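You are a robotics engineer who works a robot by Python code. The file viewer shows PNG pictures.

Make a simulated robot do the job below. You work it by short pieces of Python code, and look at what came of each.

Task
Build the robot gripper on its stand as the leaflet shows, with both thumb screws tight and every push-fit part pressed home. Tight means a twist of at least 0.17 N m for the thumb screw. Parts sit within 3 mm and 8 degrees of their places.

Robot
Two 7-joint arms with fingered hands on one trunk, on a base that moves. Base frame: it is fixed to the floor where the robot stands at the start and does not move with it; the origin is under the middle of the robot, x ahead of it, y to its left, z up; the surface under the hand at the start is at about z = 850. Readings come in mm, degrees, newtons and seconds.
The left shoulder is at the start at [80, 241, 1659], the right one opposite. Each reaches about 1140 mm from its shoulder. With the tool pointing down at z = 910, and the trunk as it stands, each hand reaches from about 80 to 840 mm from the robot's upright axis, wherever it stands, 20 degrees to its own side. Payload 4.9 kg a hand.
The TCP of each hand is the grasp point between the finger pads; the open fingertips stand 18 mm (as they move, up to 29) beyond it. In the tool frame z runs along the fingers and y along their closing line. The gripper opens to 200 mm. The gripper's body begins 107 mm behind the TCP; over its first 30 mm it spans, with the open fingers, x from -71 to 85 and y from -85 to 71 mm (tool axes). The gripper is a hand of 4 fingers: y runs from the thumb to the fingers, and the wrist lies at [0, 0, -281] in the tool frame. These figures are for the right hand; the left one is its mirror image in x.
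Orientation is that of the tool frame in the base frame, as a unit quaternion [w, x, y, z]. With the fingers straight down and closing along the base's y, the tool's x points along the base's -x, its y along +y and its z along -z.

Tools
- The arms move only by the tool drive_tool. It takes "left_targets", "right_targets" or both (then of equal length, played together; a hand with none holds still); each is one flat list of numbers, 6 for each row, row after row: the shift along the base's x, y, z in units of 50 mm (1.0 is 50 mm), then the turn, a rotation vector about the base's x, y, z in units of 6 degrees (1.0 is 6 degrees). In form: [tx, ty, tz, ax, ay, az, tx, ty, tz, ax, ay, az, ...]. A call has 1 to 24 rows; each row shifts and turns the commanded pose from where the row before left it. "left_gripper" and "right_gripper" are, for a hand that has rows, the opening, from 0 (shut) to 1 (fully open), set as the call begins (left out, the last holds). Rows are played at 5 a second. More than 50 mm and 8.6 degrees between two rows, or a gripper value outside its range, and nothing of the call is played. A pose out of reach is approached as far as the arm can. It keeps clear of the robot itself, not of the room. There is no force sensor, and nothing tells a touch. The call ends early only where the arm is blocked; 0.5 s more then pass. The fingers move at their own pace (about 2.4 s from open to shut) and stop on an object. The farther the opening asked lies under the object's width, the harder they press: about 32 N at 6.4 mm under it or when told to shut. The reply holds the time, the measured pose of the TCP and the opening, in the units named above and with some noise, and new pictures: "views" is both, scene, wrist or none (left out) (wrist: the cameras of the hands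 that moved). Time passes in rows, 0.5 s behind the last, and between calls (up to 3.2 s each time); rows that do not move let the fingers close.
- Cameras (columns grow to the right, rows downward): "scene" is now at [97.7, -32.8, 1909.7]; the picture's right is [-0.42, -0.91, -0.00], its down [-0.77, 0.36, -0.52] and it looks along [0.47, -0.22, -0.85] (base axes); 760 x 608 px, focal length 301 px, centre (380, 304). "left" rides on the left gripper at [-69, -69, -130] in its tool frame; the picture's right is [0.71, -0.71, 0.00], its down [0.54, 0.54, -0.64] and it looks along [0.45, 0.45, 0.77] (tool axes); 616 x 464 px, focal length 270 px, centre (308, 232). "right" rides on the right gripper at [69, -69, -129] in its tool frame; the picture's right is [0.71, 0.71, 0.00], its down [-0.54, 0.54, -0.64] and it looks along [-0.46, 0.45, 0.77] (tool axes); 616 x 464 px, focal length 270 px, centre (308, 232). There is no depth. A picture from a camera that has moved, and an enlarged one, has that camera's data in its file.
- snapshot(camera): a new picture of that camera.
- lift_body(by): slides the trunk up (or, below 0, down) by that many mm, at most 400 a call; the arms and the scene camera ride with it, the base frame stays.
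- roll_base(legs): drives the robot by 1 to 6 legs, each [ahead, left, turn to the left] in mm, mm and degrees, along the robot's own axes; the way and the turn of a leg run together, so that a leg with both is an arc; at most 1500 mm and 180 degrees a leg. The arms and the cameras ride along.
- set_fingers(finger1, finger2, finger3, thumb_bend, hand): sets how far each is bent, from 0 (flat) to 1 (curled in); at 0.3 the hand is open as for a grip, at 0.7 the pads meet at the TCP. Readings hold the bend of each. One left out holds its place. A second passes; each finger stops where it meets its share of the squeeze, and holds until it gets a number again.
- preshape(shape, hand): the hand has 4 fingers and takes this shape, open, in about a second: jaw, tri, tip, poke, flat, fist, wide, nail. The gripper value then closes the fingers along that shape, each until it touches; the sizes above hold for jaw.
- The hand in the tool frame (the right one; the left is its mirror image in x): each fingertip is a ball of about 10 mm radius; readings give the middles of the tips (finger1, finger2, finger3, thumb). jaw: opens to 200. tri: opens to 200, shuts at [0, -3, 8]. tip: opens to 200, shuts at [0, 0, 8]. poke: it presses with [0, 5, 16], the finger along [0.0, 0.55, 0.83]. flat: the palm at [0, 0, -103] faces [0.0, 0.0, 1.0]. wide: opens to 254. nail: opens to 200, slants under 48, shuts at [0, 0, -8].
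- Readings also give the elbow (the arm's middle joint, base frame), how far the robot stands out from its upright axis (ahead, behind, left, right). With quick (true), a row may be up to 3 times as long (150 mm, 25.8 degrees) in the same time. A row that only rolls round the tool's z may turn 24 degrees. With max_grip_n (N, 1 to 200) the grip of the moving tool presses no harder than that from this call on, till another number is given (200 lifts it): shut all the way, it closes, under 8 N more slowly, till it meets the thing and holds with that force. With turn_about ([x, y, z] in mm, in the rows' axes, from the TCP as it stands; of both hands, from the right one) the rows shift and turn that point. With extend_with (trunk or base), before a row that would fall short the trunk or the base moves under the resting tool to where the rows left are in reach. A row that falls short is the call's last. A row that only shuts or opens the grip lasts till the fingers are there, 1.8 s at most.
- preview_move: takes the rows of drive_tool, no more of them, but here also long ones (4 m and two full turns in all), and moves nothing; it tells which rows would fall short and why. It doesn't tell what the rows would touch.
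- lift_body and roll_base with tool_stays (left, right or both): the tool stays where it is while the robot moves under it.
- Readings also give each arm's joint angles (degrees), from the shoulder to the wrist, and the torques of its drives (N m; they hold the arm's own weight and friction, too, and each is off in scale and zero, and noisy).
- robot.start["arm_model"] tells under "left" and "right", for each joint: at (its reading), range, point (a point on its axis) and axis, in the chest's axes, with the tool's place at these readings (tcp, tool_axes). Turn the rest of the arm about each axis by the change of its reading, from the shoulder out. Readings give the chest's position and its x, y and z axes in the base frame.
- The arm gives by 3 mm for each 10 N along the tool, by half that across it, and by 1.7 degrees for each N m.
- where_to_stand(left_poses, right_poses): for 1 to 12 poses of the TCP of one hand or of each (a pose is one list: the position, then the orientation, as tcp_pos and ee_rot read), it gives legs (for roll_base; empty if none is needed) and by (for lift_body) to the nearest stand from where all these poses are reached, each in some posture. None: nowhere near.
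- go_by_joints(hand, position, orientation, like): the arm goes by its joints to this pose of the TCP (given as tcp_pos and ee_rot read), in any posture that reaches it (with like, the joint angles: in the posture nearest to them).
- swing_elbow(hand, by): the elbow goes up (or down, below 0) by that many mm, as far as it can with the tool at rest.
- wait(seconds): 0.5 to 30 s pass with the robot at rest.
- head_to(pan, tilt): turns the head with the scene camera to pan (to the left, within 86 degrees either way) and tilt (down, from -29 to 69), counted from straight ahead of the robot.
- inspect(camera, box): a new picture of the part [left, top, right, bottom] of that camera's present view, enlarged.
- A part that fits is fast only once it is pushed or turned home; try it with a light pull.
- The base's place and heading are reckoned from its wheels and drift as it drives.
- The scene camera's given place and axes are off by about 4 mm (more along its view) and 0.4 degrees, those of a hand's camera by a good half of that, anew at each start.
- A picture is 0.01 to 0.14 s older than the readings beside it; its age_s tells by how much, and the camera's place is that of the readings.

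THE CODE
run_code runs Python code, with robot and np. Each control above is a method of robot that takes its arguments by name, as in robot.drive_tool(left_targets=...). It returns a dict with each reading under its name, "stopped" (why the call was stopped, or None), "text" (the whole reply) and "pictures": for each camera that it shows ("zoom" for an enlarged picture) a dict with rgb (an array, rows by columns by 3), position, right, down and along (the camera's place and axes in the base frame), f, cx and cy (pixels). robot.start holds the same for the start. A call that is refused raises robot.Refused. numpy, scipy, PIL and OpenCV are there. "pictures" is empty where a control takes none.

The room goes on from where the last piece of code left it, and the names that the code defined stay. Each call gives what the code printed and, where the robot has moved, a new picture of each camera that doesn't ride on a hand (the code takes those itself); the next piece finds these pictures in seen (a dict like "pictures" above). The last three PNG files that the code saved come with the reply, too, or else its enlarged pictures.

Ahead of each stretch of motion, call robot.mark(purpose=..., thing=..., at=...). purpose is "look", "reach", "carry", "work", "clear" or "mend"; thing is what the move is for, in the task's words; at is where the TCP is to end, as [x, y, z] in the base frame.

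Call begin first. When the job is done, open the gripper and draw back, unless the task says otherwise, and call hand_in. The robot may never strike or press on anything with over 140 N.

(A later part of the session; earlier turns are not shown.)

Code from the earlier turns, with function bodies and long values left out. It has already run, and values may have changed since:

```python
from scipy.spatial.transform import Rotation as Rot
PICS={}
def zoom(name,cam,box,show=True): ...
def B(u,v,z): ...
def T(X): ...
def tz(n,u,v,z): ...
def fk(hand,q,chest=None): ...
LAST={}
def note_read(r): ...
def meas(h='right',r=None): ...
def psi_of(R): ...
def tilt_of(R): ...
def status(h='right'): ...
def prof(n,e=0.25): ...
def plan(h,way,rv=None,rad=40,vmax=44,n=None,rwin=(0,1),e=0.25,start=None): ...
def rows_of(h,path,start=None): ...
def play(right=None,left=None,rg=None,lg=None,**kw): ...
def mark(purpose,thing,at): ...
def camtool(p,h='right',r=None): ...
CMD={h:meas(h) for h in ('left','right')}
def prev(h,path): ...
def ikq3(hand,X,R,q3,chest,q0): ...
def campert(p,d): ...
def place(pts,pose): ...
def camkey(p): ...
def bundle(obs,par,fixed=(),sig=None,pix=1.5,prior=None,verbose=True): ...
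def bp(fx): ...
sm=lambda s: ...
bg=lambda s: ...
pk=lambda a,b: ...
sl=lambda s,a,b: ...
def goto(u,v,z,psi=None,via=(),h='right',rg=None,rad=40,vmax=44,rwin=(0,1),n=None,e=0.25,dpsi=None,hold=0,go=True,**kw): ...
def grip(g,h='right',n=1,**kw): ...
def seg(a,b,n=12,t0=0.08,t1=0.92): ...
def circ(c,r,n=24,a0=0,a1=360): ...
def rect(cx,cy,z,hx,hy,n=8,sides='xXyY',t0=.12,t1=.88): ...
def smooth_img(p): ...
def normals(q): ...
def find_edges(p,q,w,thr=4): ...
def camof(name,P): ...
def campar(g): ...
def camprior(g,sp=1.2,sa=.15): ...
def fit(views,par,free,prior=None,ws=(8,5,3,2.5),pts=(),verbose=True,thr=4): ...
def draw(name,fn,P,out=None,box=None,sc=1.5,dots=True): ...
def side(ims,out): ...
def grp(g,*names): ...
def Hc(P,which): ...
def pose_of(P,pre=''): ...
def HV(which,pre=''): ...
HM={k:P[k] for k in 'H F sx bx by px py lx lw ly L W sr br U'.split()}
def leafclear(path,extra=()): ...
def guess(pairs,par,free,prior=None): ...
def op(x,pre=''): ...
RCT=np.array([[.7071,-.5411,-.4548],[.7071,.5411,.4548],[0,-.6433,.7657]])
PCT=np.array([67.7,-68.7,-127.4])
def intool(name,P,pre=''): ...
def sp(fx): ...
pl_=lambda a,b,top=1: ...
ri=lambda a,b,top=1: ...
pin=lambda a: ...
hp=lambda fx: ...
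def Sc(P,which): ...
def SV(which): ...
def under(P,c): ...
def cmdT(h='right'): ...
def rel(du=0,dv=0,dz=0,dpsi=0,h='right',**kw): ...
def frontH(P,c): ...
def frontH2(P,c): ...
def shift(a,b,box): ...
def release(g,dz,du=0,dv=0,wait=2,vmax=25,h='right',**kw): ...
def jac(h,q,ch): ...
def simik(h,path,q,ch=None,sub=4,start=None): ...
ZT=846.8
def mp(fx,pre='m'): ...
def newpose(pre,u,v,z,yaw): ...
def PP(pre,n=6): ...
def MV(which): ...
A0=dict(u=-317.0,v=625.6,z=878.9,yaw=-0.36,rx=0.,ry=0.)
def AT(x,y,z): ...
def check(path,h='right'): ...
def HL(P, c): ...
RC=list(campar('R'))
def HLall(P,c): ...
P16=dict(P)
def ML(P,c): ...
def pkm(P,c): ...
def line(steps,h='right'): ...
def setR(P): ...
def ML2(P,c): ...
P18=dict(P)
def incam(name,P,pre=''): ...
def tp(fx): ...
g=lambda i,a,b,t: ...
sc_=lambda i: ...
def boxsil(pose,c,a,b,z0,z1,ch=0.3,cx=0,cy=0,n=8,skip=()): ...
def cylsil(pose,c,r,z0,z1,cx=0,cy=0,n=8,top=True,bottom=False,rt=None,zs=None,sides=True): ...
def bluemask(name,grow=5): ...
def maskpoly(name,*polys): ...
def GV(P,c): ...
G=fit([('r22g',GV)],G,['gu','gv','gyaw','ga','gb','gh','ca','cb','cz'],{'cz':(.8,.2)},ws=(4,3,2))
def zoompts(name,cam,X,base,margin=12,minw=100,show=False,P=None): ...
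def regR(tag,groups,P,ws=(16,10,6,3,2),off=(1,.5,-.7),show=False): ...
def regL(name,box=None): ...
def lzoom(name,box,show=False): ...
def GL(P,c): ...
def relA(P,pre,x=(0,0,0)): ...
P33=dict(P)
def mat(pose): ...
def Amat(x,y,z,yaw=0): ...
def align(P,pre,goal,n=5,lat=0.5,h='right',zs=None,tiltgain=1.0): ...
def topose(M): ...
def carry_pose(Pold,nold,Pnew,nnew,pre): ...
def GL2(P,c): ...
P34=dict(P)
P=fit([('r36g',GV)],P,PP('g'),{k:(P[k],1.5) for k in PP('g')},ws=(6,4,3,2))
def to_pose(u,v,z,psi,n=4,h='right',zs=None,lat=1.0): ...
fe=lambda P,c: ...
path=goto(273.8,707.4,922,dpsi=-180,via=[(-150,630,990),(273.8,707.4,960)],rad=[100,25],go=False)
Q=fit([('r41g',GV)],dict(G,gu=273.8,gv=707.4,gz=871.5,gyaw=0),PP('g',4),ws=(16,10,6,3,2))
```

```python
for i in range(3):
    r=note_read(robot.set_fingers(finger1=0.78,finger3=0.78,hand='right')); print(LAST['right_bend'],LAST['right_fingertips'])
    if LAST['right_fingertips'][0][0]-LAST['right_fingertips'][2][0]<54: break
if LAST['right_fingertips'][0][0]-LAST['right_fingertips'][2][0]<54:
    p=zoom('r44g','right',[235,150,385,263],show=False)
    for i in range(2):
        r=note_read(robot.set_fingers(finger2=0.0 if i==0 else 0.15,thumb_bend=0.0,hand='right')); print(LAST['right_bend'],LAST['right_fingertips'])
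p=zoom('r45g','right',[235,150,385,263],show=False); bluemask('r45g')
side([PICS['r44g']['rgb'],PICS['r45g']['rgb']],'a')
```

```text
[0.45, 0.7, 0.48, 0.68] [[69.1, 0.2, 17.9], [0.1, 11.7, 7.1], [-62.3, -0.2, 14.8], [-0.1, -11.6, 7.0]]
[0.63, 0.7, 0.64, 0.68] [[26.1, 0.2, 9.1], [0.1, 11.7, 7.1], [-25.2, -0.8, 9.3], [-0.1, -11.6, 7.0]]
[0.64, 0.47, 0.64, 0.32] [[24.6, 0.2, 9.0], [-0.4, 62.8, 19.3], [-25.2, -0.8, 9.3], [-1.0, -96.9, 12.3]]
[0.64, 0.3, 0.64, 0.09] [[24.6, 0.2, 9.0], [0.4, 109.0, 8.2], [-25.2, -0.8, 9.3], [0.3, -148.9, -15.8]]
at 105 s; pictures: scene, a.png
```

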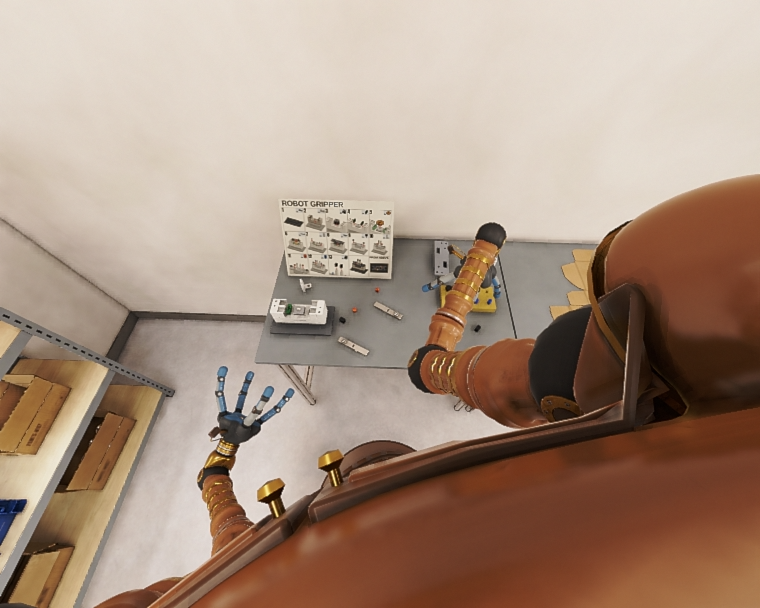

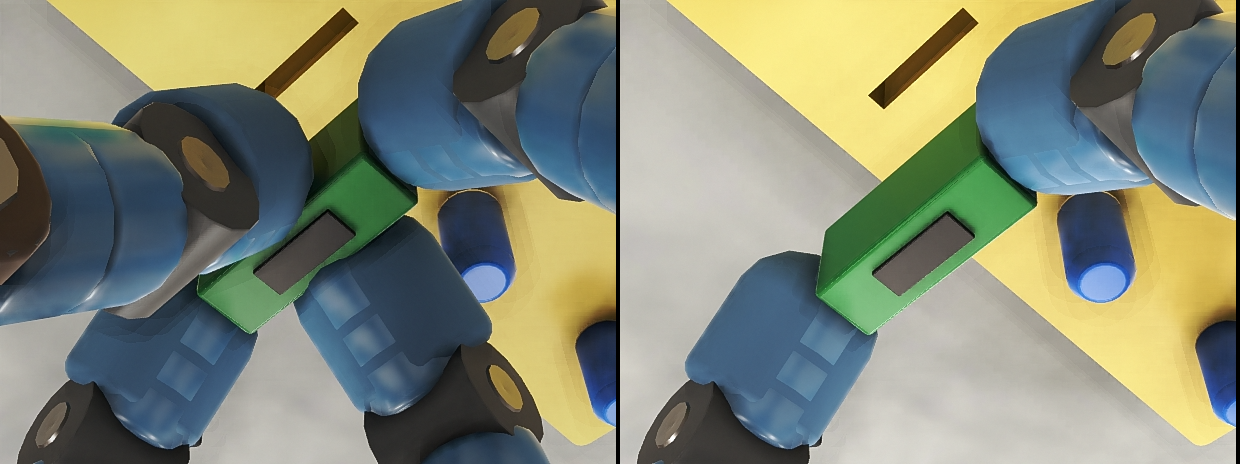

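```python
def from_tool(name,t,R,P=None):
    c=camof(name,P or {}); Rc=np.stack([c['right'],c['down'],c['along']],1); M=np.eye(4); U_,_,V_=np.linalg.svd(Rc@RCT.T@R); M[:3,:3]=U_@V_; M[:3,3]=c['position']+Rc@RCT.T@(np.array(t)-PCT); return topose(M)
def ortho3(R): U_,_,V_=np.linalg.svd(R); return U_@V_
def cmd_for(goal,t,R,res=(0,0,0)):
    Rt=goal[:3,:3]@ortho3(R).T; return goal[:3,3]-Rt@t-B(*res),Rt
def travel(tgt,via,rad=40,dpsi=None,vmax=44,rwin=(0,1),h='right',n=None):
    """to a full pose; the yaw turn is dpsi (else the short way), the tilt is blended in"""
    p0,R0=CMD[h]; dp=(psi_of(tgt[1])-psi_of(R0)+180)%360-180
    if dpsi is not None: dp+=360*round((dpsi-dp)/360)
    path=plan(h,[B(*w) for w in via]+[tgt[0]],[0,0,dp],rad=rad,vmax=vmax,rwin=rwin,n=n); rv=Rot.from_matrix(path[-1][1].T@tgt[1]).as_rotvec(); m=len(path)
    return [(p_,R_@Rot.from_rotvec(rv*min(1,(i+1)/(m*.8))).as_matrix()) for i,(p_,R_) in enumerate(path)]
t,R=intool('r34g',P34,'g')
Q=dict(G); Q.update(zip(PP('g'),from_tool('r45g',t,R))); Q['gry']=0
Q=guess([('r45g',u,v,mp(x,'g')) for u,v,x in [(205,232,(6,18,0)),(196,293,(6,18,18)),(249,335,(-6,18,18)),(418,203,(-6,-18,18)),(362,156,(6,-18,18)),(329,210,(3,-8,18)),(278,296,(-3,8,18.8))]],Q,PP('g'))
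Q=fit([('r45g',GV)],Q,PP('g'),ws=(4,3,2)); t,R=intool('r45g',Q,'g'); print(t.round(2),R.round(3).tolist()); Q45=dict(Q)
tgt=cmd_for(Amat(31.7,0,52,180),t,R); print(T(tgt[0]),psi_of(tgt[1]),tilt_of(tgt[1]))
c=T(tgt[0]); path=travel(tgt,[(150,690,955),(-130,630,995),(c[0],c[1],998)],rad=[80,80,25]); check(path)
for P_,R_ in path: print(T(P_).round(0),end=' ')
```

```text
guess {'gu': 275.67, 'gv': 706.82, 'gz': 910.49, 'gyaw': -180.82, 'grx': 0.5, 'gry': 1.33} rms 1.37
gu=273.95(0.34), gv=708.53(0.53), gz=913.88(0.79), gyaw=-180.43(0.31), grx=-0.53(0.58), gry=0.56(0.39)
    ['r45g 45/72 med 0.21']
[-1.29  1.2  27.06] [[0.004, -1.0, -0.008], [-1.0, -0.004, -0.01], [0.01, 0.008, -1.0]]
[-286.23342674  626.9147816   957.95873031] 359.8758111062805 [-0.55779676 -0.45899353]
rows 17 q end [-53.  35.  56.  76. -28. -96. 116.] min margin [ 52.  82.  79.  45. 136.   6.  56.] max step 5.7 leaf 73.9
[263. 705. 940.] [243. 702. 943.] [213. 698. 947.] [173. 692. 952.] [130. 684. 958.] [ 87. 676. 964.] [ 45. 667. 970.] [  3. 658. 976.] [-40. 649. 982.] [-82. 641. 988.] [-125.  634.  992.] [-168.  630.  995.] [-212.  628.  997.] [-253.  628.  997.] [-280.  627.  988.] [-286.  627.  968.] [-286.  627.  958.]
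at 105 s; pictures: none, as the robot has not moved
```

```python
r=play(right=path); status(); print(LAST['right_bend'])
P=regR('r46',['smm bgm endm','smp bgp','slm'],P,off=(1,-.5,-1.),show=True)
p=zoom('r46g','right',[235,150,385,263],show=False); grp('R','r46g'); bluemask('r46g'); p=lzoom('l46',[290,110,370,170]); bluemask('l46',2)
P=carry_pose(Q45,'r45g',P,'r46g','g'); print('carried',relA(P,'g'))
P=fit([('r46g',GV)],P,PP('g'),{k:(P[k],1.) for k in PP('g')},ws=(4,3,2)); print('refit',relA(P,'g'),relA(P,'g',(0,0,-9))); P46=dict(P)
side([draw('r46g',GV,P,sc=1),draw('l46',lambda P,c:GL(P,c)[:-1]+HV('slp')(P,c),P,sc=3,box=(150,130,330,280))],'o')
```

```text
right t=109.0 T [-286.8  627.7  959.3] psi 359.59 tilt [-0.48 -0.47] | cmd [-286.2  626.9  958. ] psi 359.88 err [-0.6  0.8  1.3] gap 138.0 stop None
   tips [[24.6, 0.2, 9.0], [0.4, 115.2, 6.3], [-25.2, -0.8, 9.3], [0.3, -148.9, -15.8]] q [-53.7, 35.2, 58.1, 76.2, -28.7, -95.9, 115.1] tau [0.1, 25.05, -6.88, 10.49, 0.01, -0.16, -0.06]
[0.64, 0.27, 0.64, 0.09]
R_x=-1.44(0.25), R_y=-1.37(0.26), R_z=-1.57(0.18), R_a=-0.03(0.07), R_b=0.08(0.10), R_c=0.04(0.04)
    ['r46_0 51/52 med 0.89', 'r46_1 40/40 med 0.24', 'r46_2 0/22 med -1.00']
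    cam corr T [ 1.87 -0.66 -1.57]
    left shift [0.93 0.32 1.  ]
carried [33.07  3.02 52.62]
gu=-284.13(0.25), gv=628.81(0.40), gz=931.82(0.58), gyaw=179.68(0.34), grx=-0.45(0.52), gry=-0.18(0.34)
    ['r46g 42/72 med 0.24']
refit [32.85  3.42 52.92] [32.82  3.49 43.92]
at 109 s; pictures: scene, reg.png, o.png
```

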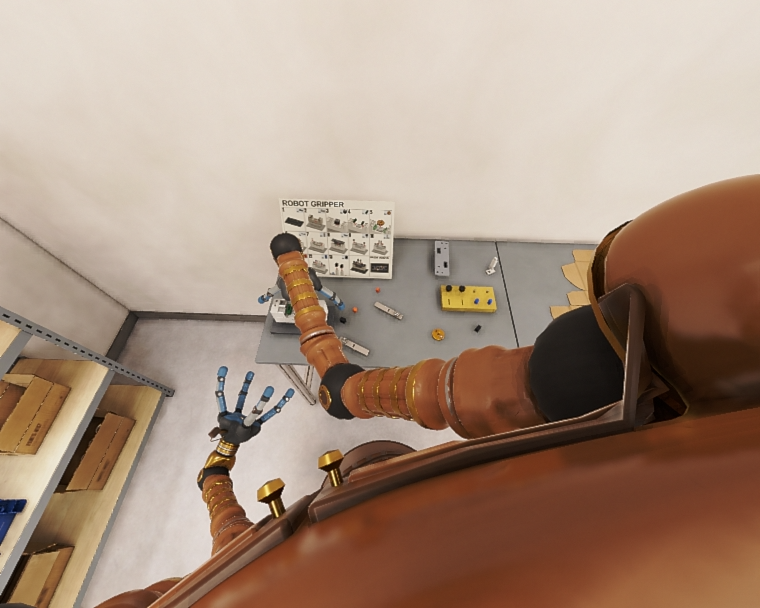

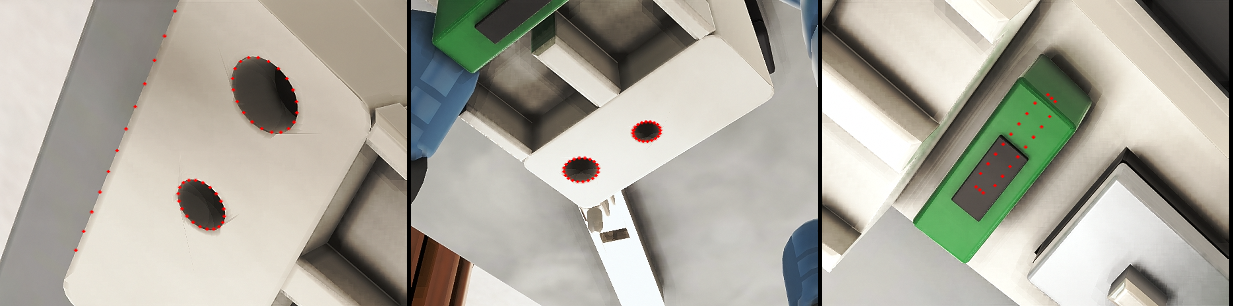

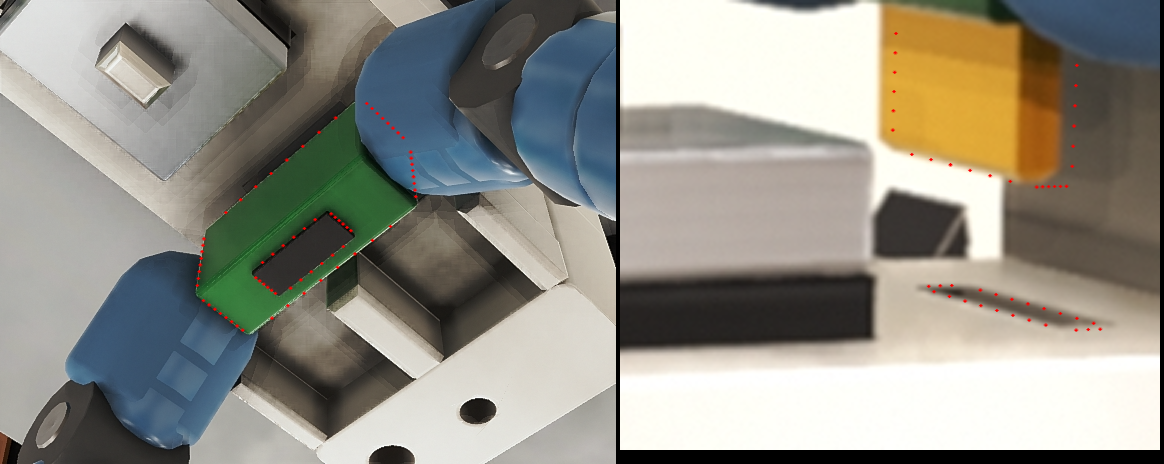

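```python
sets={'a':[('r12','smp bgp smm bgm pk slm slp fl-')],'b':[('r16h','smm bgm'),('r16g','smp bgp'),('r16m','slm')],'c':[('r18h','smm bgm'),('r18g','smp bgp'),('r18m','slm')],
'd':[('r33_0','smp bgp'),('r33_1','smm bgm'),('r33_2','slp slm')],'e':[('r34_0','smp bgp'),('r34_1','smm bgm'),('r34_2','slp')],'f':[('r46_0','smm bgm'),('r46_1','smp bgp')]}
Z=dict(HM,**A0); src={'a':None,'b':P16,'c':P18,'d':P33,'e':P34,'f':P46}; views=[]; pri={}
for k,vs in sets.items():
    g_='Z'+k; Z.update(campar(g_)); pri.update(camprior(g_,3,.12))
    if src[k]: Z.update({g_+'_'+c:src[k]['R_'+c] for c in 'xyzabc'})
    for n,w in vs: PICS[n+'z']=dict(PICS[n],grp=g_); views.append((n+'z',HV(w)))
Z=fit(views,Z,['F','bx','by','px','py','lx','lw','ly','sr','br','rx','ry','yaw']+list(pri),pri,ws=(4,3,2),verbose=True)
```

```text
F=35.90(0.09), bx=78.01(0.02), by=18.98(0.02), px=18.47(0.10), py=15.51(0.10), lx=34.00(0.02), lw=1.77(0.02), ly=12.29(0.03), sr=3.15(0.01), br=4.14(0.01), rx=-0.04(0.08), ry=0.06(0.07), yaw=-0.45(0.05), Za_x=-0.37(0.42), Za_y=-0.10(0.36), Za_z=-0.19(0.29), Za_a=0.03(0.10), Za_b=-0.01(0.10), Za_c=0.03(0.08), Zb_x=0.25(0.35), Zb_y=-2.31(0.28), Zb_z=-1.47(0.23), Zb_a=-0.03(0.09), Zb_b=0.03(0.10), Zb_c=-0.02(0.07), Zc_x=-0.05(0.38), Zc_y=-1.20(0.31), Zc_z=-0.71(0.25), Zc_a=-0.01(0.10), Zc_b=0.04(0.10), Zc_c=0.06(0.07), Zd_x=1.13(0.33), Zd_y=-0.84(0.38), Zd_z=-1.39(0.17), Zd_a=0.01(0.09), Zd_b=-0.10(0.09), Zd_c=-0.08(0.06), Ze_x=1.73(0.28), Ze_y=-1.35(0.33), Ze_z=-0.90(0.14), Ze_a=-0.02(0.09), Ze_b=-0.07(0.09), Ze_c=0.03(0.06), Zf_x=-1.34(0.29), Zf_y=-1.51(0.34), Zf_z=-1.65(0.19), Zf_a=-0.03(0.10), Zf_b=0.10(0.11), Zf_c=-0.02(0.07)
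    ['r12z 180/180 med 0.22', 'r16hz 40/40 med 0.02', 'r16gz 40/40 med 0.23', 'r16mz 22/22 med 0.02', 'r18hz 40/40 med 0.03', 'r18gz 40/40 med 0.22', 'r18mz 22/22 med 0.03', 'r33_0z 40/40 med 0.23', 'r33_1z 40/40 med 0.03', 'r33_2z 44/44 med 0.21', 'r34_0z 40/40 med 0.21', 'r34_1z 40/40 med 0.02', 'r34_2z 22/22 med 0.25', 'r46_0z 40/40 med 0.25', 'r46_1z 40/40 med 0.24']
at 109 s; pictures: none, as the robot has not moved
```

```python
HM.update(sr=3.15,br=4.15,lw=1.77,px=18.5,py=15.5,F=35.9)
P=dict(P46,**HM); P=fit([('r46_0',HV('smm bgm')),('r46_1',HV('smp bgp'))],P,RC,camprior('R',3,.12),ws=(3,2))
def GL3(P,c): return GL(P,c)[:-1]
P['bh']=8.8; P['bb']=12; P['gu']-=.7
P=fit([('r46g',GV),('l46',GL3)],P,PP('g'),ws=(5,3,2)); print('refit',relA(P,'g'),relA(P,'g',(0,0,-9))); P46=dict(P)
side([draw('r46g',GV,P,sc=1.7,box=(180,90,440,350)),draw('l46',lambda P,c:GL(P,c)[:-1]+HV('slp')(P,c),P,sc=3,box=(150,100,330,260))],'o')
```

```text
R_x=-1.36(0.25), R_y=-1.38(0.27), R_z=-1.59(0.19), R_a=-0.03(0.08), R_b=0.09(0.10), R_c=0.03(0.04)
    ['r46_0 40/40 med 0.24', 'r46_1 40/40 med 0.24']
gu=-284.63(0.05), gv=629.74(0.12), gz=932.48(0.08), gyaw=179.80(0.24), grx=-2.15(0.32), gry=-0.68(0.28)
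    ['r46g 43/72 med 0.58', 'l46 22/24 med 0.41']
refit [32.34  4.34 53.58] [32.24  4.68 44.59]
at 109 s; pictures: o.png
```

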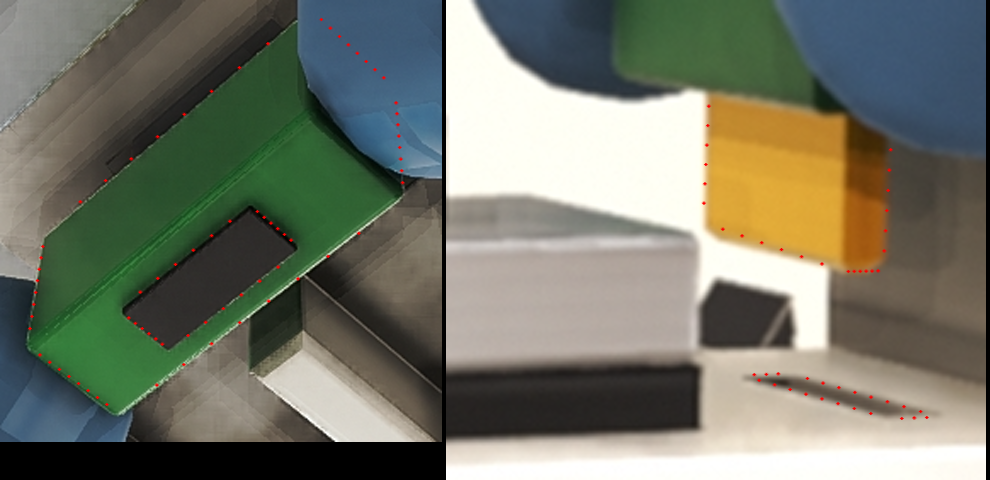

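```python
P=dict(P46,bh=10,grx=0); P['gz']+=1
def GV2(P,c): return boxsil(pose_of(P,'g'),c,P['ga'],P['gb'],0,P['gh'],P['gc'])+boxsil(pose_of(P,'g'),c,P['ca'],P['cb'],P['gh'],P['gh']+P['cz'],0.1,n=6,skip='v')
P['gc']=.3
P=fit([('r46g',GV2),('l46',GL3)],P,PP('g')+['gc','cz'],{'grx':(0,.5),'cz':(.8,.2)},ws=(5,3,2)); print('refit',relA(P,'g'),relA(P,'g',(0,0,-10))); P46=dict(P)
r=play(right=align(P,'g',Amat(34,0,48.2,180),n=3,lat=.7,tiltgain=.5)); status()
P=regR('r47',['smm bgm','smp bgp'],P,off=(1.8,-.6,-1.5))
p=zoom('r47g','right',[235,150,385,263],show=False); grp('R','r47g'); bluemask('r47g'); p=lzoom('l47',[290,110,370,170]); bluemask('l47',2)
P=carry_pose(P46,'r46g',P,'r47g','g'); print('carried',relA(P,'g'),relA(P,'g',(0,0,-10))); P47=dict(P)
draw('l47',lambda P,c:GL(P,c)[:-1]+HV('slp')(P,c),P,'o',sc=4,box=(200,150,350,260));
```

```text
gu=-284.93(0.06), gv=629.25(0.12), gz=933.35(0.06), gyaw=179.63(0.26), grx=-0.28(0.29), gry=-1.05(0.30), gc=0.33(0.04), cz=0.43(0.11)
    ['r46g 42/72 med 0.32', 'l46 23/24 med 0.29']
refit [32.05  3.85 54.45] [31.86  3.9  44.46]
align d [ 1.93 -3.87 -6.25] rot [-0.15 -0.53  0.01]
right t=110.2 T [-284.6  622.9  951.2] psi 359.82 tilt [ 0.02 -0.58] | cmd [-284.5  623.1  951.7] psi 359.89 err [-0.1 -0.2 -0.5] gap 138.0 stop None
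   tips [[24.6, 0.2, 9.0], [0.4, 115.2, 6.3], [-25.2, -0.8, 9.3], [0.3, -148.9, -15.8]] q [-54.1, 34.8, 58.1, 75.7, -28.8, -95.5, 115.7] tau [-0.21, 24.39, -6.92, 10.61, -0.11, -0.13, 0.01]
R_x=-0.35(0.23), R_y=-1.64(0.24), R_z=-0.98(0.18), R_a=0.04(0.07), R_b=0.04(0.10), R_c=0.09(0.04)
    ['r47_0 40/40 med 0.24', 'r47_1 40/40 med 0.24']
    cam corr T [ 1.63  0.43 -0.98]
    left shift [ 0.76 -0.04  1.  ]
carried [33.6  -0.49 47.28] [33.52 -0.46 37.28]
at 110 s; pictures: scene, o.png
```

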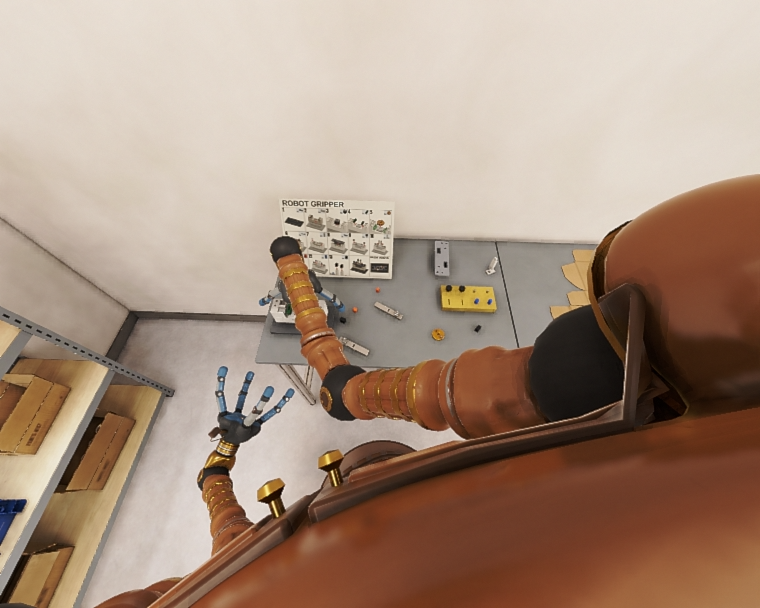

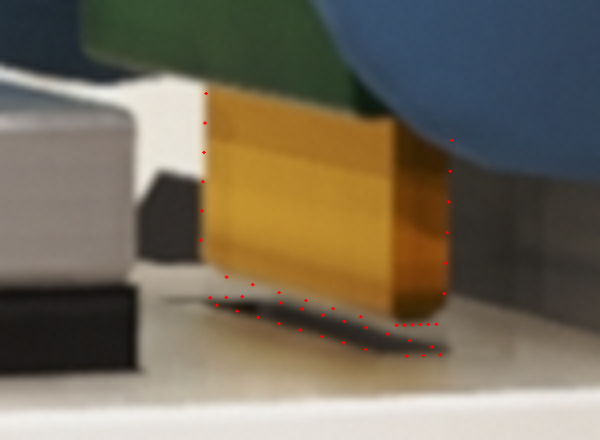

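```python
r=play(right=align(P,'g',Amat(34.1,0,39.2,180),zs=[.3,1.5,3,4.8,6.6,8.08],lat=.15,tiltgain=0)); status()
P=regR('r48',['smm bgm','smp bgp'],P,off=(1.8,0,-1.2))
p=zoom('r48g','right',[235,150,385,263],show=False); grp('R','r48g'); bluemask('r48g'); p=lzoom('l48',[290,110,370,170])
P=carry_pose(P47,'r47g',P,'r48g','g'); print('carried',relA(P,'g'),relA(P,'g',(0,0,-10)),shift('r47g','r48g',(240,200,370,310)))
side([PICS['r48g']['rgb'],PICS['l48']['rgb']],'a')
```

```text
align d [ 0.51  0.48 -8.08] rot [ 0.    0.   -0.01]
right t=111.7 T [-284.5  625.6  946.7] psi 359.82 tilt [-0.09 -0.61] | cmd [-284.   623.6  943.6] psi 359.88 err [-0.5  2.   3.1] gap 137.9 stop None
   tips [[24.6, 0.2, 9.0], [0.4, 115.2, 6.3], [-25.2, -0.8, 9.3], [0.3, -148.9, -15.8]] q [-53.7, 34.7, 58.1, 74.8, -28.7, -94.7, 115.8] tau [0.98, 23.65, -6.1, 9.19, -0.35, 0.29, -0.08]
R_x=-0.92(0.22), R_y=-2.03(0.23), R_z=-2.02(0.17), R_a=-0.02(0.07), R_b=0.11(0.10), R_c=-0.09(0.04)
    ['r48_0 40/40 med 0.23', 'r48_1 40/40 med 0.13']
    cam corr T [ 2.23  0.1  -2.02]
    left shift [0.22 0.32 1.  ]
carried [33.81  0.3  41.69] [33.72  0.34 31.69] [-1.84  4.01  0.79]
at 112 s; pictures: scene, a.png
```

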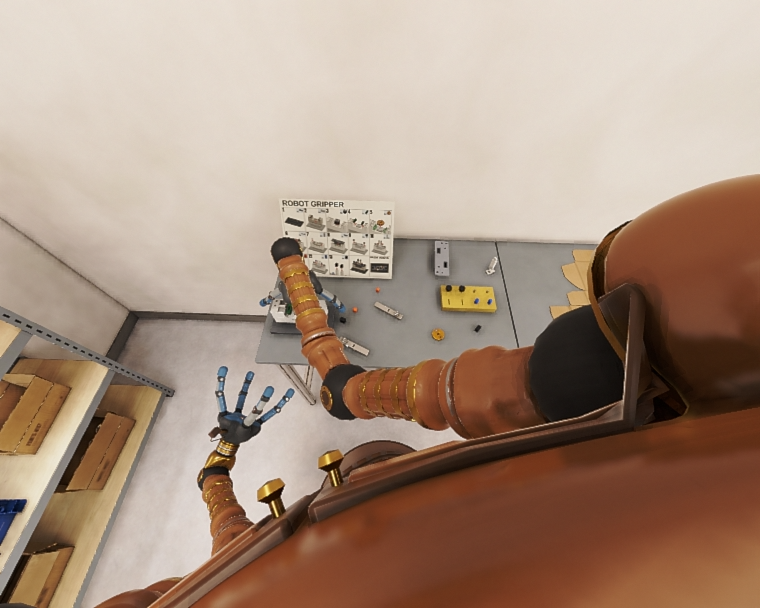

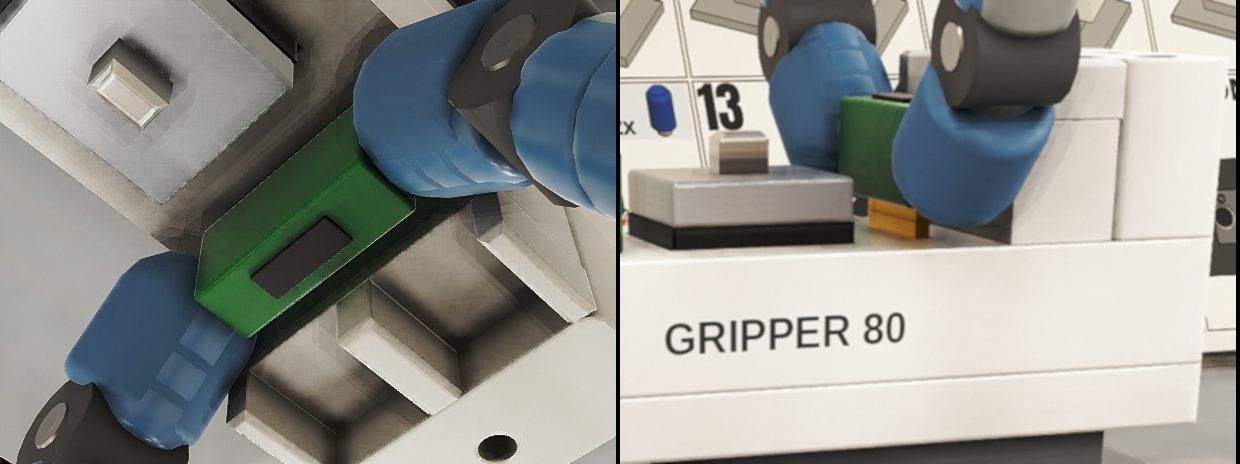

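```python
mark('work','green switch',(-284.8,623.8,952))
r=play(right=line([(0,0,-1.5),(0,0,-1.5),(0,0,-1.5),(0,0,3.5)])); status()
r=note_read(robot.set_fingers(finger1=0.57,finger3=0.57,hand='right')); print(LAST['right_bend'],LAST['right_fingertips'])
r=play(right=to_pose(-285.3,624,968,359.7,n=4)); status()
p=lzoom('l49',[290,110,370,170],show=True)
```

```text
right t=112.7 T [-284.9  624.8  944.1] psi 359.82 tilt [-0.09 -0.61] | cmd [-284.   623.6  942.6] psi 359.88 err [-0.9  1.3  1.5] gap 137.9 stop None
   tips [[25.9, 0.1, 8.1], [0.4, 115.2, 6.3], [-25.2, -0.8, 9.3], [0.3, -148.9, -15.8]] q [-53.6, 34.7, 58.1, 74.5, -28.7, -94.5, 115.9] tau [0.55, 23.08, -5.99, 9.39, -0.27, 0.34, -0.03]
[0.56, 0.15, 0.56, 0.09] [[43.6, 0.3, 7.5], [-0.2, 131.7, -5.3], [-44.2, -0.1, 7.7], [0.3, -148.9, -15.8]]
right t=115.0 T [-285.5  624.6  968.3] psi 359.71 tilt [ 0.14 -0.09] | cmd [-285.3  624.   968. ] psi 359.70 err [-0.2  0.6  0.3] gap 142.3 stop None
   tips [[46.0, -0.1, 8.2], [-0.2, 131.7, -5.3], [-45.3, 0.4, 8.0], [0.3, -148.9, -15.8]] q [-54.5, 35.0, 57.6, 77.7, -29.2, -97.2, 115.6] tau [0.08, 24.45, -7.08, 10.11, -0.17, -0.04, 0.01]
    left shift [1.19 0.11 1.  ]
at 115 s; pictures: scene, l49.png
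```

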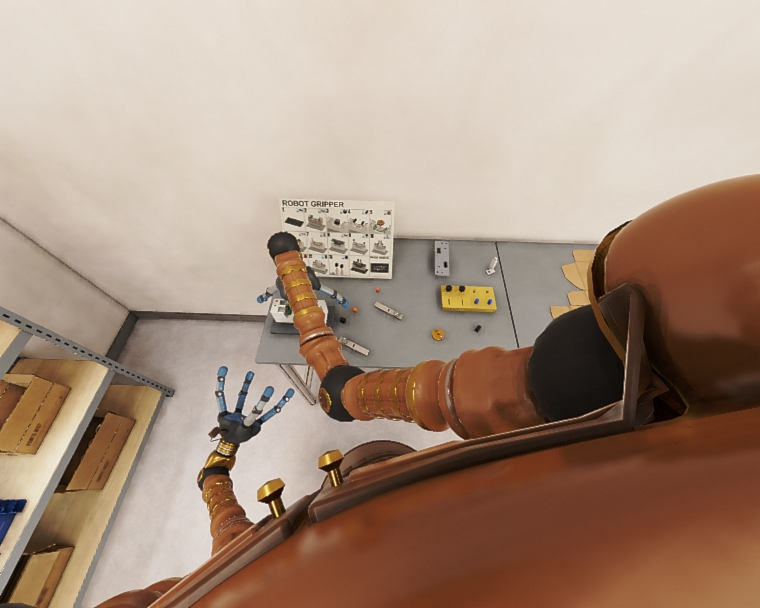

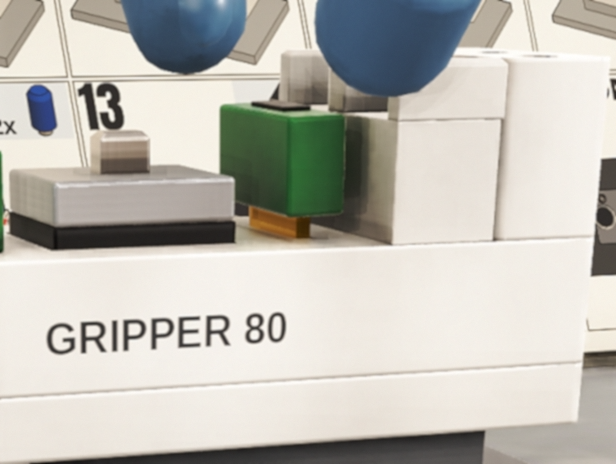

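```python
r=note_read(robot.set_fingers(finger1=0.76,finger3=0.76,hand='right')); print(LAST['right_bend'],LAST['right_fingertips'])
r=play(right=line([(0,0,-3),(0,0,-3.5),(0,0,-3.5),(0,0,-3.5),(0,0,-3.5),(0,0,-3),(0,0,-2.5),(0,0,-2)])); status(); print(LAST['right_bend'])
p=lzoom('l50',[290,110,370,170],show=False)
Q=dict(P); Q.update(zip(PP('g'),topose(Amat(34,0,35.9))))
draw('l50',fe,Q,'o',sc=2,box=(180,60,420,280));
```

```text
[0.69, 0.15, 0.69, 0.09] [[15.2, 0.5, 5.3], [-0.2, 131.7, -5.3], [-14.1, 0.7, 6.1], [0.3, -148.9, -15.8]]
right t=118.0 T [-286.   623.9  951.6] psi 359.59 tilt [-0.05  0.22] | cmd [-285.3  624.   943.5] psi 359.70 err [-0.7 -0.1  8.1] gap 136.4 stop None
   tips [[6.8, 1.8, 3.6], [-0.2, 131.7, -5.3], [-7.0, 0.4, 3.9], [0.3, -148.9, -15.8]] q [-53.8, 34.8, 57.5, 75.3, -28.9, -94.8, 116.1] tau [0.23, 16.12, -2.79, 2.82, 0.17, 0.28, 0.02]
[0.72, 0.15, 0.72, 0.09]
    left shift [-2.66  2.26  1.  ]
at 118 s; pictures: scene, o.png
```

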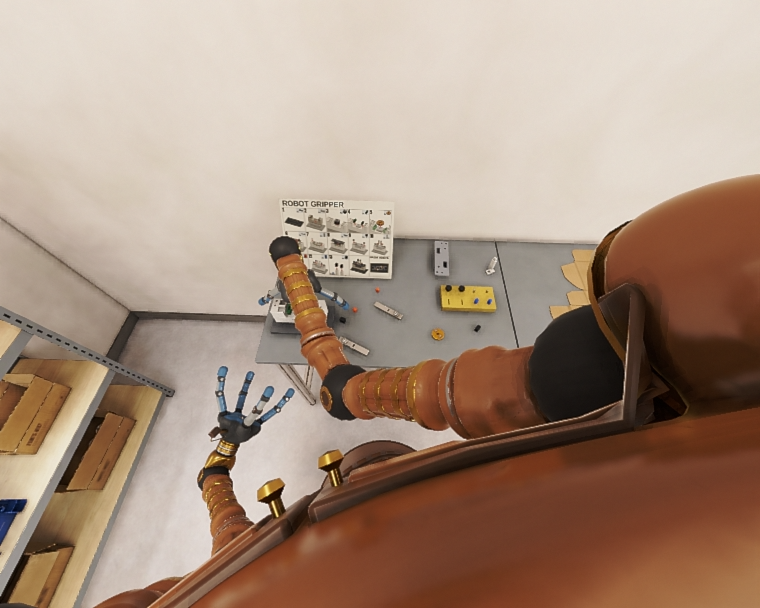

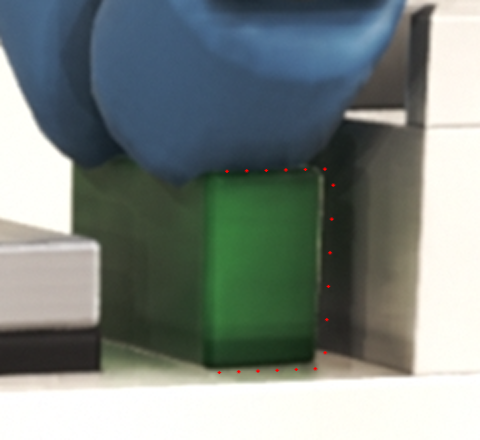

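```python
mark('clear','green switch',(-285.3,624,992))
goto(-285.3,624,992,vmax=20); status()
p=lzoom('l51',[262,105,362,180])
p=zoom('s51','scene',[425,325,455,349],show=False)
side([PICS['r22d']['rgb'],PICS['l51']['rgb']],'a')
```

```text
right t=119.4 T [-284.8  624.7  993.2] psi 359.82 tilt [ 0.03 -0.11] | cmd [-285.3  624.   992. ] psi 359.70 err [0.5 0.7 1.2] gap 135.6 stop None
   tips [[8.5, 0.4, 3.6], [-0.2, 131.7, -5.3], [-7.1, 0.1, 3.6], [0.3, -148.9, -15.8]] q [-54.5, 35.5, 56.7, 80.4, -29.5, -100.1, 115.0] tau [-0.19, 25.06, -7.27, 10.07, -0.19, -0.19, 0.02]
    left shift [1.05 0.44 1.  ]
at 119 s; pictures: scene, a.png
```

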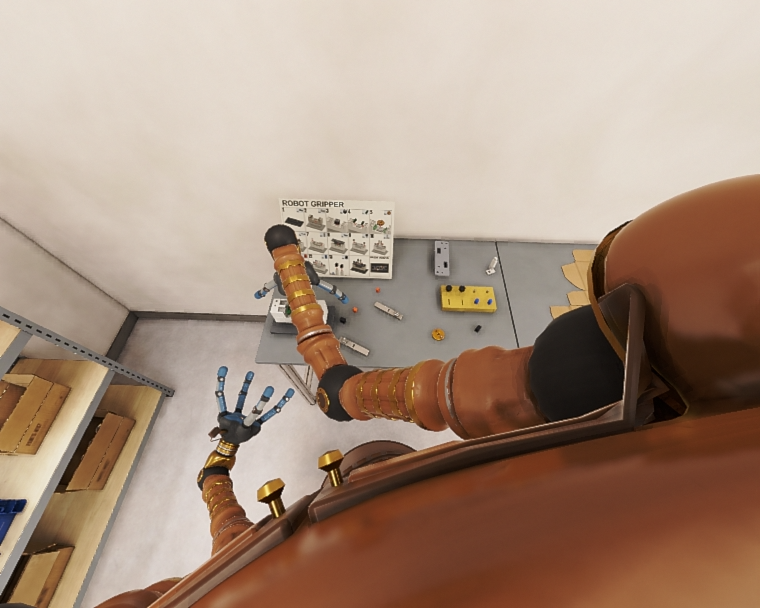

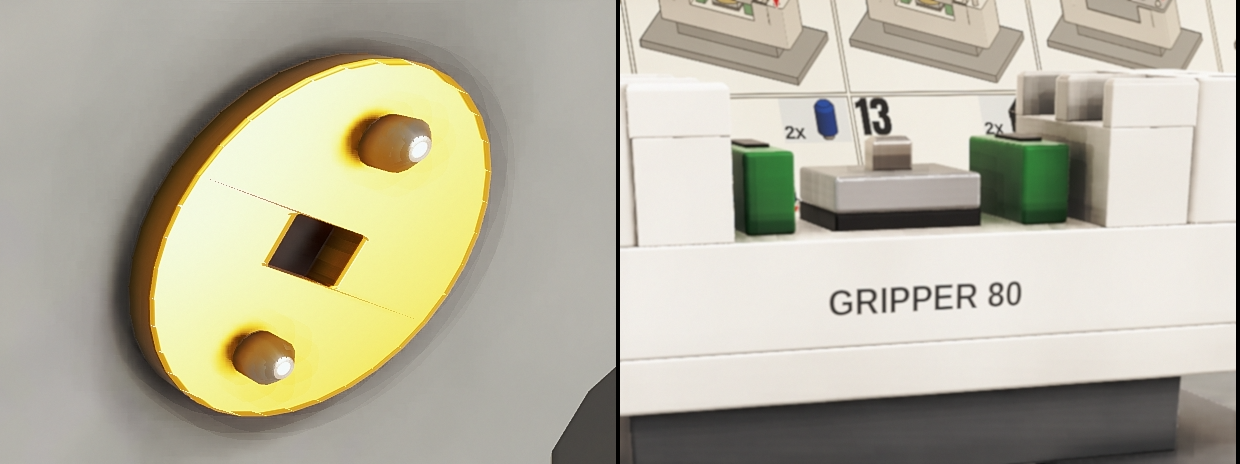

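```python
D=dict(newpose('d',175,580,ZT,30),dr=22,dt=8,dp=14,dq=0,ph=9,ha=5.2,hb=3.2,ptr=1.3)
dpn=lambda s:mp(lambda P:(s*P['dq'],s*P['dp'],P['dt']+P['ph']),'d'); dho=lambda a,b:mp(lambda P:(a*P['ha'],b*P['hb'],P['dt']),'d')
for n,q in (('r1_disc',[(237,317),(354,183),(283,189),(256,222),(311,272),(339,240)]),('r22d',[(283,368),(420,149),(296,212),(264,264),(333,288),(366,237)])): print(n,[tz(n,*x,ZT+10) for x in q])
```

```text
r1_disc [array([168.8, 591.4, 856.8]), array([182.2, 567.5, 856.8]), array([184.7, 577.9, 856.8]), array([181.4, 583.5, 856.8]), array([171.8, 578.1, 856.8]), array([175. , 572.4, 856.8])]
r22d [array([167.3, 590. , 856.8]), array([181. , 565.7, 856.8]), array([185.5, 580.4, 856.8]), array([182.5, 586.2, 856.8]), array([172.6, 580.6, 856.8]), array([175.7, 574.9, 856.8])]
at 119 s; pictures: none, as the robot has not moved
```

```python
obsD=[('r1_disc',237,317,dpn(1)),('r1_disc',354,183,dpn(-1)),('r1_disc',283,189,dho(1,-1)),('r1_disc',256,222,dho(1,1)),('r1_disc',311,272,dho(-1,1)),('r1_disc',339,240,dho(-1,-1)),
('r22d',283,368,dpn(1)),('r22d',420,149,dpn(-1)),('r22d',296,212,dho(1,-1)),('r22d',264,264,dho(1,1)),('r22d',333,288,dho(-1,1)),('r22d',366,237,dho(-1,-1))]
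obsD=[o if o[0]=='r1_disc' else o for o in obsD]
o2=obsD[:6]+[('r22d',283,368,dpn(1)),('r22d',420,149,dpn(-1)),('r22d',296,212,dho(1,-1)),('r22d',264,264,dho(1,1)),('r22d',333,288,dho(-1,1)),('r22d',366,237,dho(-1,-1))]
D,DD=bundle(o2,D,fixed=('dz','drx','dry','dr','ptr'),prior={'dt':(8,2)})
def DV(P,c,pre='d',which='rim hole tips'):
    ps=pose_of(P,pre); out=[]
    if 'rim' in which: out+=cylsil(ps,c,P['dr'],0,P['dt']-.4,n=16,bottom=True,sides=False)
    if 'hole' in which: out+=[place(x,ps) for x in rect(0,0,P['dt']-.3,P['ha'],P['hb'],5)]
    if 'tips' in which:
        for s in(1,-1): out+=cylsil(ps,c,P['pr'],P['dt']+1,P['dt']+4,cx=s*P['dq'],cy=s*P['dp'],n=5,top=False)
    return out
D['pr']=3; pri={}
for g_,n in(('Da','r1_disc'),('Db','r22d')):
    grp(g_,n); D.update(zip([g_+'_'+k for k in 'xyzabc'],DD[camkey(PICS[n])])); pri.update(camprior(g_))
D=fit([('r1_disc',DV),('r22d',DV)],D,['du','dv','dyaw','dr','dt','ha','hb','dp','dq','pr','ph']+list(pri),pri,ws=(12,8,5,3,2),pts=[o+(.7,) for o in o2 if o[1] in(237,354,420) or o[1:3]==(283,368)])
side([draw('r1_disc',DV,D,sc=1),draw('r22d',DV,D,sc=1)],'o')
```

```text
du=177.70(1.31), dv=579.26(1.04), dyaw=29.24(0.63), dt=7.67(1.80), dp=13.48(0.14), dq=-0.03(0.18), ph=8.91(0.29), ha=5.65(0.09), hb=3.30(0.07)
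rms px 0.42 []
   right [ 275.  530. 1180.] [0.2  0.48 0.26] [ 0.06 -0.01 -0.02]
   right [ 291.  639. 1064.] [-0.2  -0.48 -0.14] [-0.02  0.    0.02]
du=177.69(1.05), dv=579.55(0.97), dyaw=29.58(0.53), dr=21.96(0.08), dt=7.62(0.18), ha=5.38(0.04), hb=3.39(0.03), dp=13.47(0.05), dq=0.02(0.13), pr=2.96(0.02), ph=8.37(0.14), Da_x=0.27(0.96), Da_y=-0.60(0.94), Da_z=0.63(1.02), Da_a=-0.04(0.13), Da_b=-0.04(0.12), Da_c=-0.04(0.14), Db_x=-0.27(0.96), Db_y=0.60(0.94), Db_z=-0.68(0.74), Db_a=-0.06(0.13), Db_b=-0.03(0.12), Db_c=0.03(0.14)
    ['r1_disc 79/80 med 0.16', 'r22d 79/80 med 0.17']
at 119 s; pictures: o.png
```

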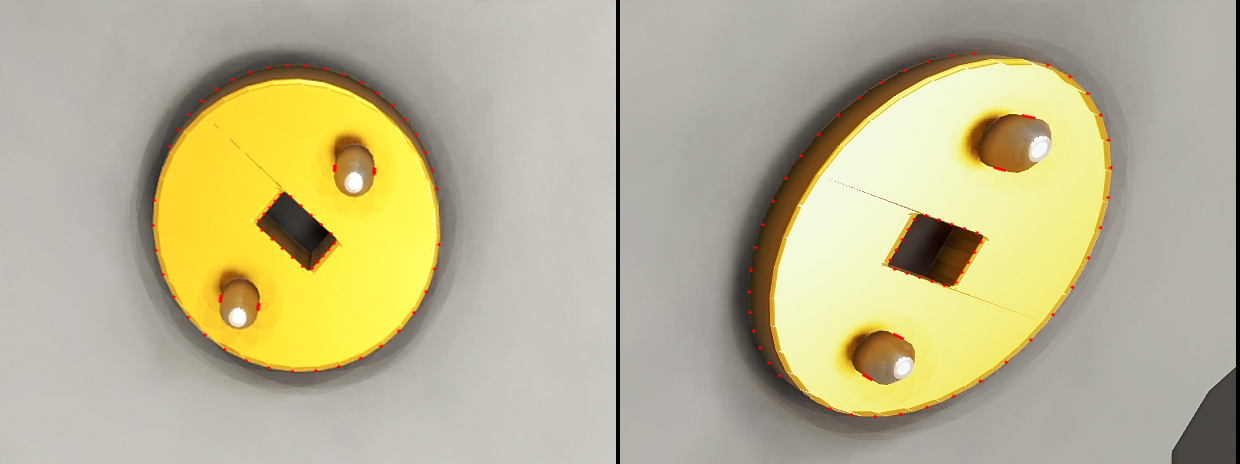

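```python
path=goto(177.7,579.5,897,dpsi=119.6+0.3,via=[(-150,615,985),(177.7,579.5,935)],rad=[100,25],go=False); check(path)
mark('reach','crank disc',(177.7,579.5,871))
r=play(right=path,rg=0.28); status(); print(LAST['right_bend'],LAST['right_shape'])
p=zoom('r52d','right',[235,125,385,238]); bluemask('r52d')
Q=fit([('r52d',DV)],D,PP('d',4),ws=(16,10,6,3,2)); print(intool('r52d',Q,'d')[0])
draw('r52d',DV,Q,'r52d',sc=1);
```

```text
rows 17 q end [-51. -20.  61. 109.  18. -98.  -9.] min margin [ 53.  46.  86.  34. 135.   5.  60.] max step 8.7 leaf 115.5
right t=123.8 T [176.5 580.2 896.6] psi 119.27 tilt [0.14 0.08] | cmd [177.7 579.5 897. ] psi 119.60 err [-1.2  0.7 -0.4] gap 56.0 stop None
   tips [[146.0, 0.9, -13.8], [0.3, 37.6, 8.3], [-146.0, 0.2, -13.3], [0.0, -37.7, 7.7]] q [-51.8, -20.5, 60.7, 108.3, 17.8, -97.4, -7.2] tau [-0.21, -3.47, 5.79, 11.1, -0.22, -0.17, 0.01]
[0.0, 0.59, 0.0, 0.59] tip
du=176.89(0.05), dv=579.76(0.13), dz=846.47(0.24), dyaw=29.81(0.29)
    ['r52d 78/80 med 0.24']
[ 0.12881045 -1.2664524  50.26640078]
at 124 s; pictures: scene, r52d.png
```

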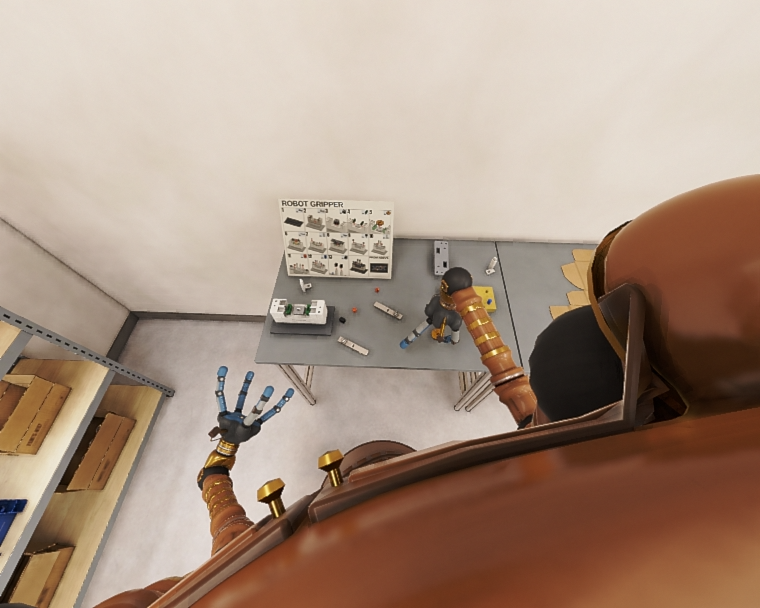

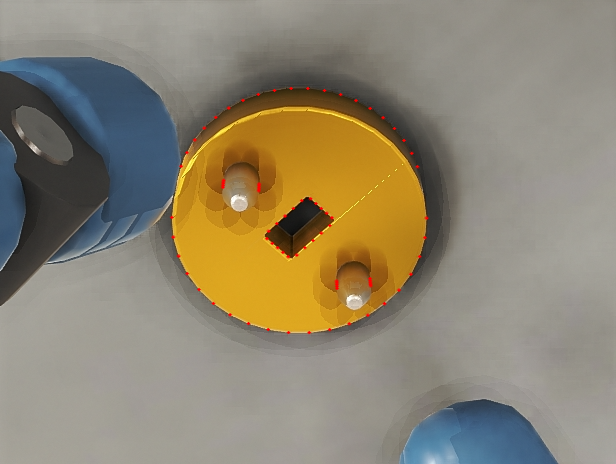

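```python
def toolmove(dx,dy,dz):
    d=T(CMD['right'][1]@np.array([dx,dy,dz])); return d
d=toolmove(1.0,-1.9,26.5); rel(*d,.2,vmax=9); status()
p=zoom('r53d','right',[235,150,385,263],show=False); bluemask('r53d')
Q=fit([('r53d',DV)],Q,PP('d',4),ws=(16,10,6,3,2)); print(intool('r53d',Q,'d')[0])
r=grip(0.0); status(); print(LAST['right_bend'])
p=zoom('r54d','right',[235,150,385,263],show=False); bluemask('r54d')
Q=fit([('r54d',DV)],Q,PP('d'),ws=(16,10,6,3,2)); print(intool('r54d',Q,'d')[0])
side([PICS['r53d']['rgb'],draw('r54d',DV,Q,sc=1)],'a')
```

```text
right t=125.6 T [178.1 578.1 871.5] psi 119.27 tilt [0.14 0.08] | cmd [177.8 577.4 870.5] psi 119.80 err [0.3 0.7 1. ] gap 56.0 stop None
   tips [[146.0, 0.9, -13.8], [0.3, 37.6, 8.3], [-146.0, 0.2, -13.3], [0.0, -37.7, 7.7]] q [-51.0, -20.8, 58.9, 105.4, 17.6, -93.9, -7.3] tau [0.27, -3.54, 5.98, 11.37, -0.07, -0.19, -0.05]
du=175.75(0.04), dv=579.22(0.12), dz=847.50(0.19), dyaw=29.90(0.25)
    ['r53d 79/80 med 0.22']
[-0.57490778  1.37639369 25.32497181]
right t=126.9 T [177.3 578.4 873. ] psi 119.43 tilt [0.03 0.11] | cmd [177.8 577.4 870.5] psi 119.80 err [-0.5  1.1  2.5] gap 37.1 stop None
   tips [[142.7, 0.2, -11.5], [-0.7, 25.8, 5.8], [-143.6, -0.3, -10.9], [0.3, -22.7, 7.4]] q [-51.0, -20.8, 59.0, 105.5, 17.6, -94.0, -7.3] tau [0.09, -3.98, 5.62, 9.31, -0.26, -0.58, -0.05]
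[0.0, 0.64, 0.0, 0.63]
du=175.45(0.09), dv=579.40(0.24), dz=846.32(0.35), dyaw=30.16(0.30), drx=0.28(0.47), dry=-0.21(0.40)
    ['r54d 61/80 med 0.25']
[-1.05172868  1.38772107 26.89836972]
at 127 s; pictures: scene, a.png
```

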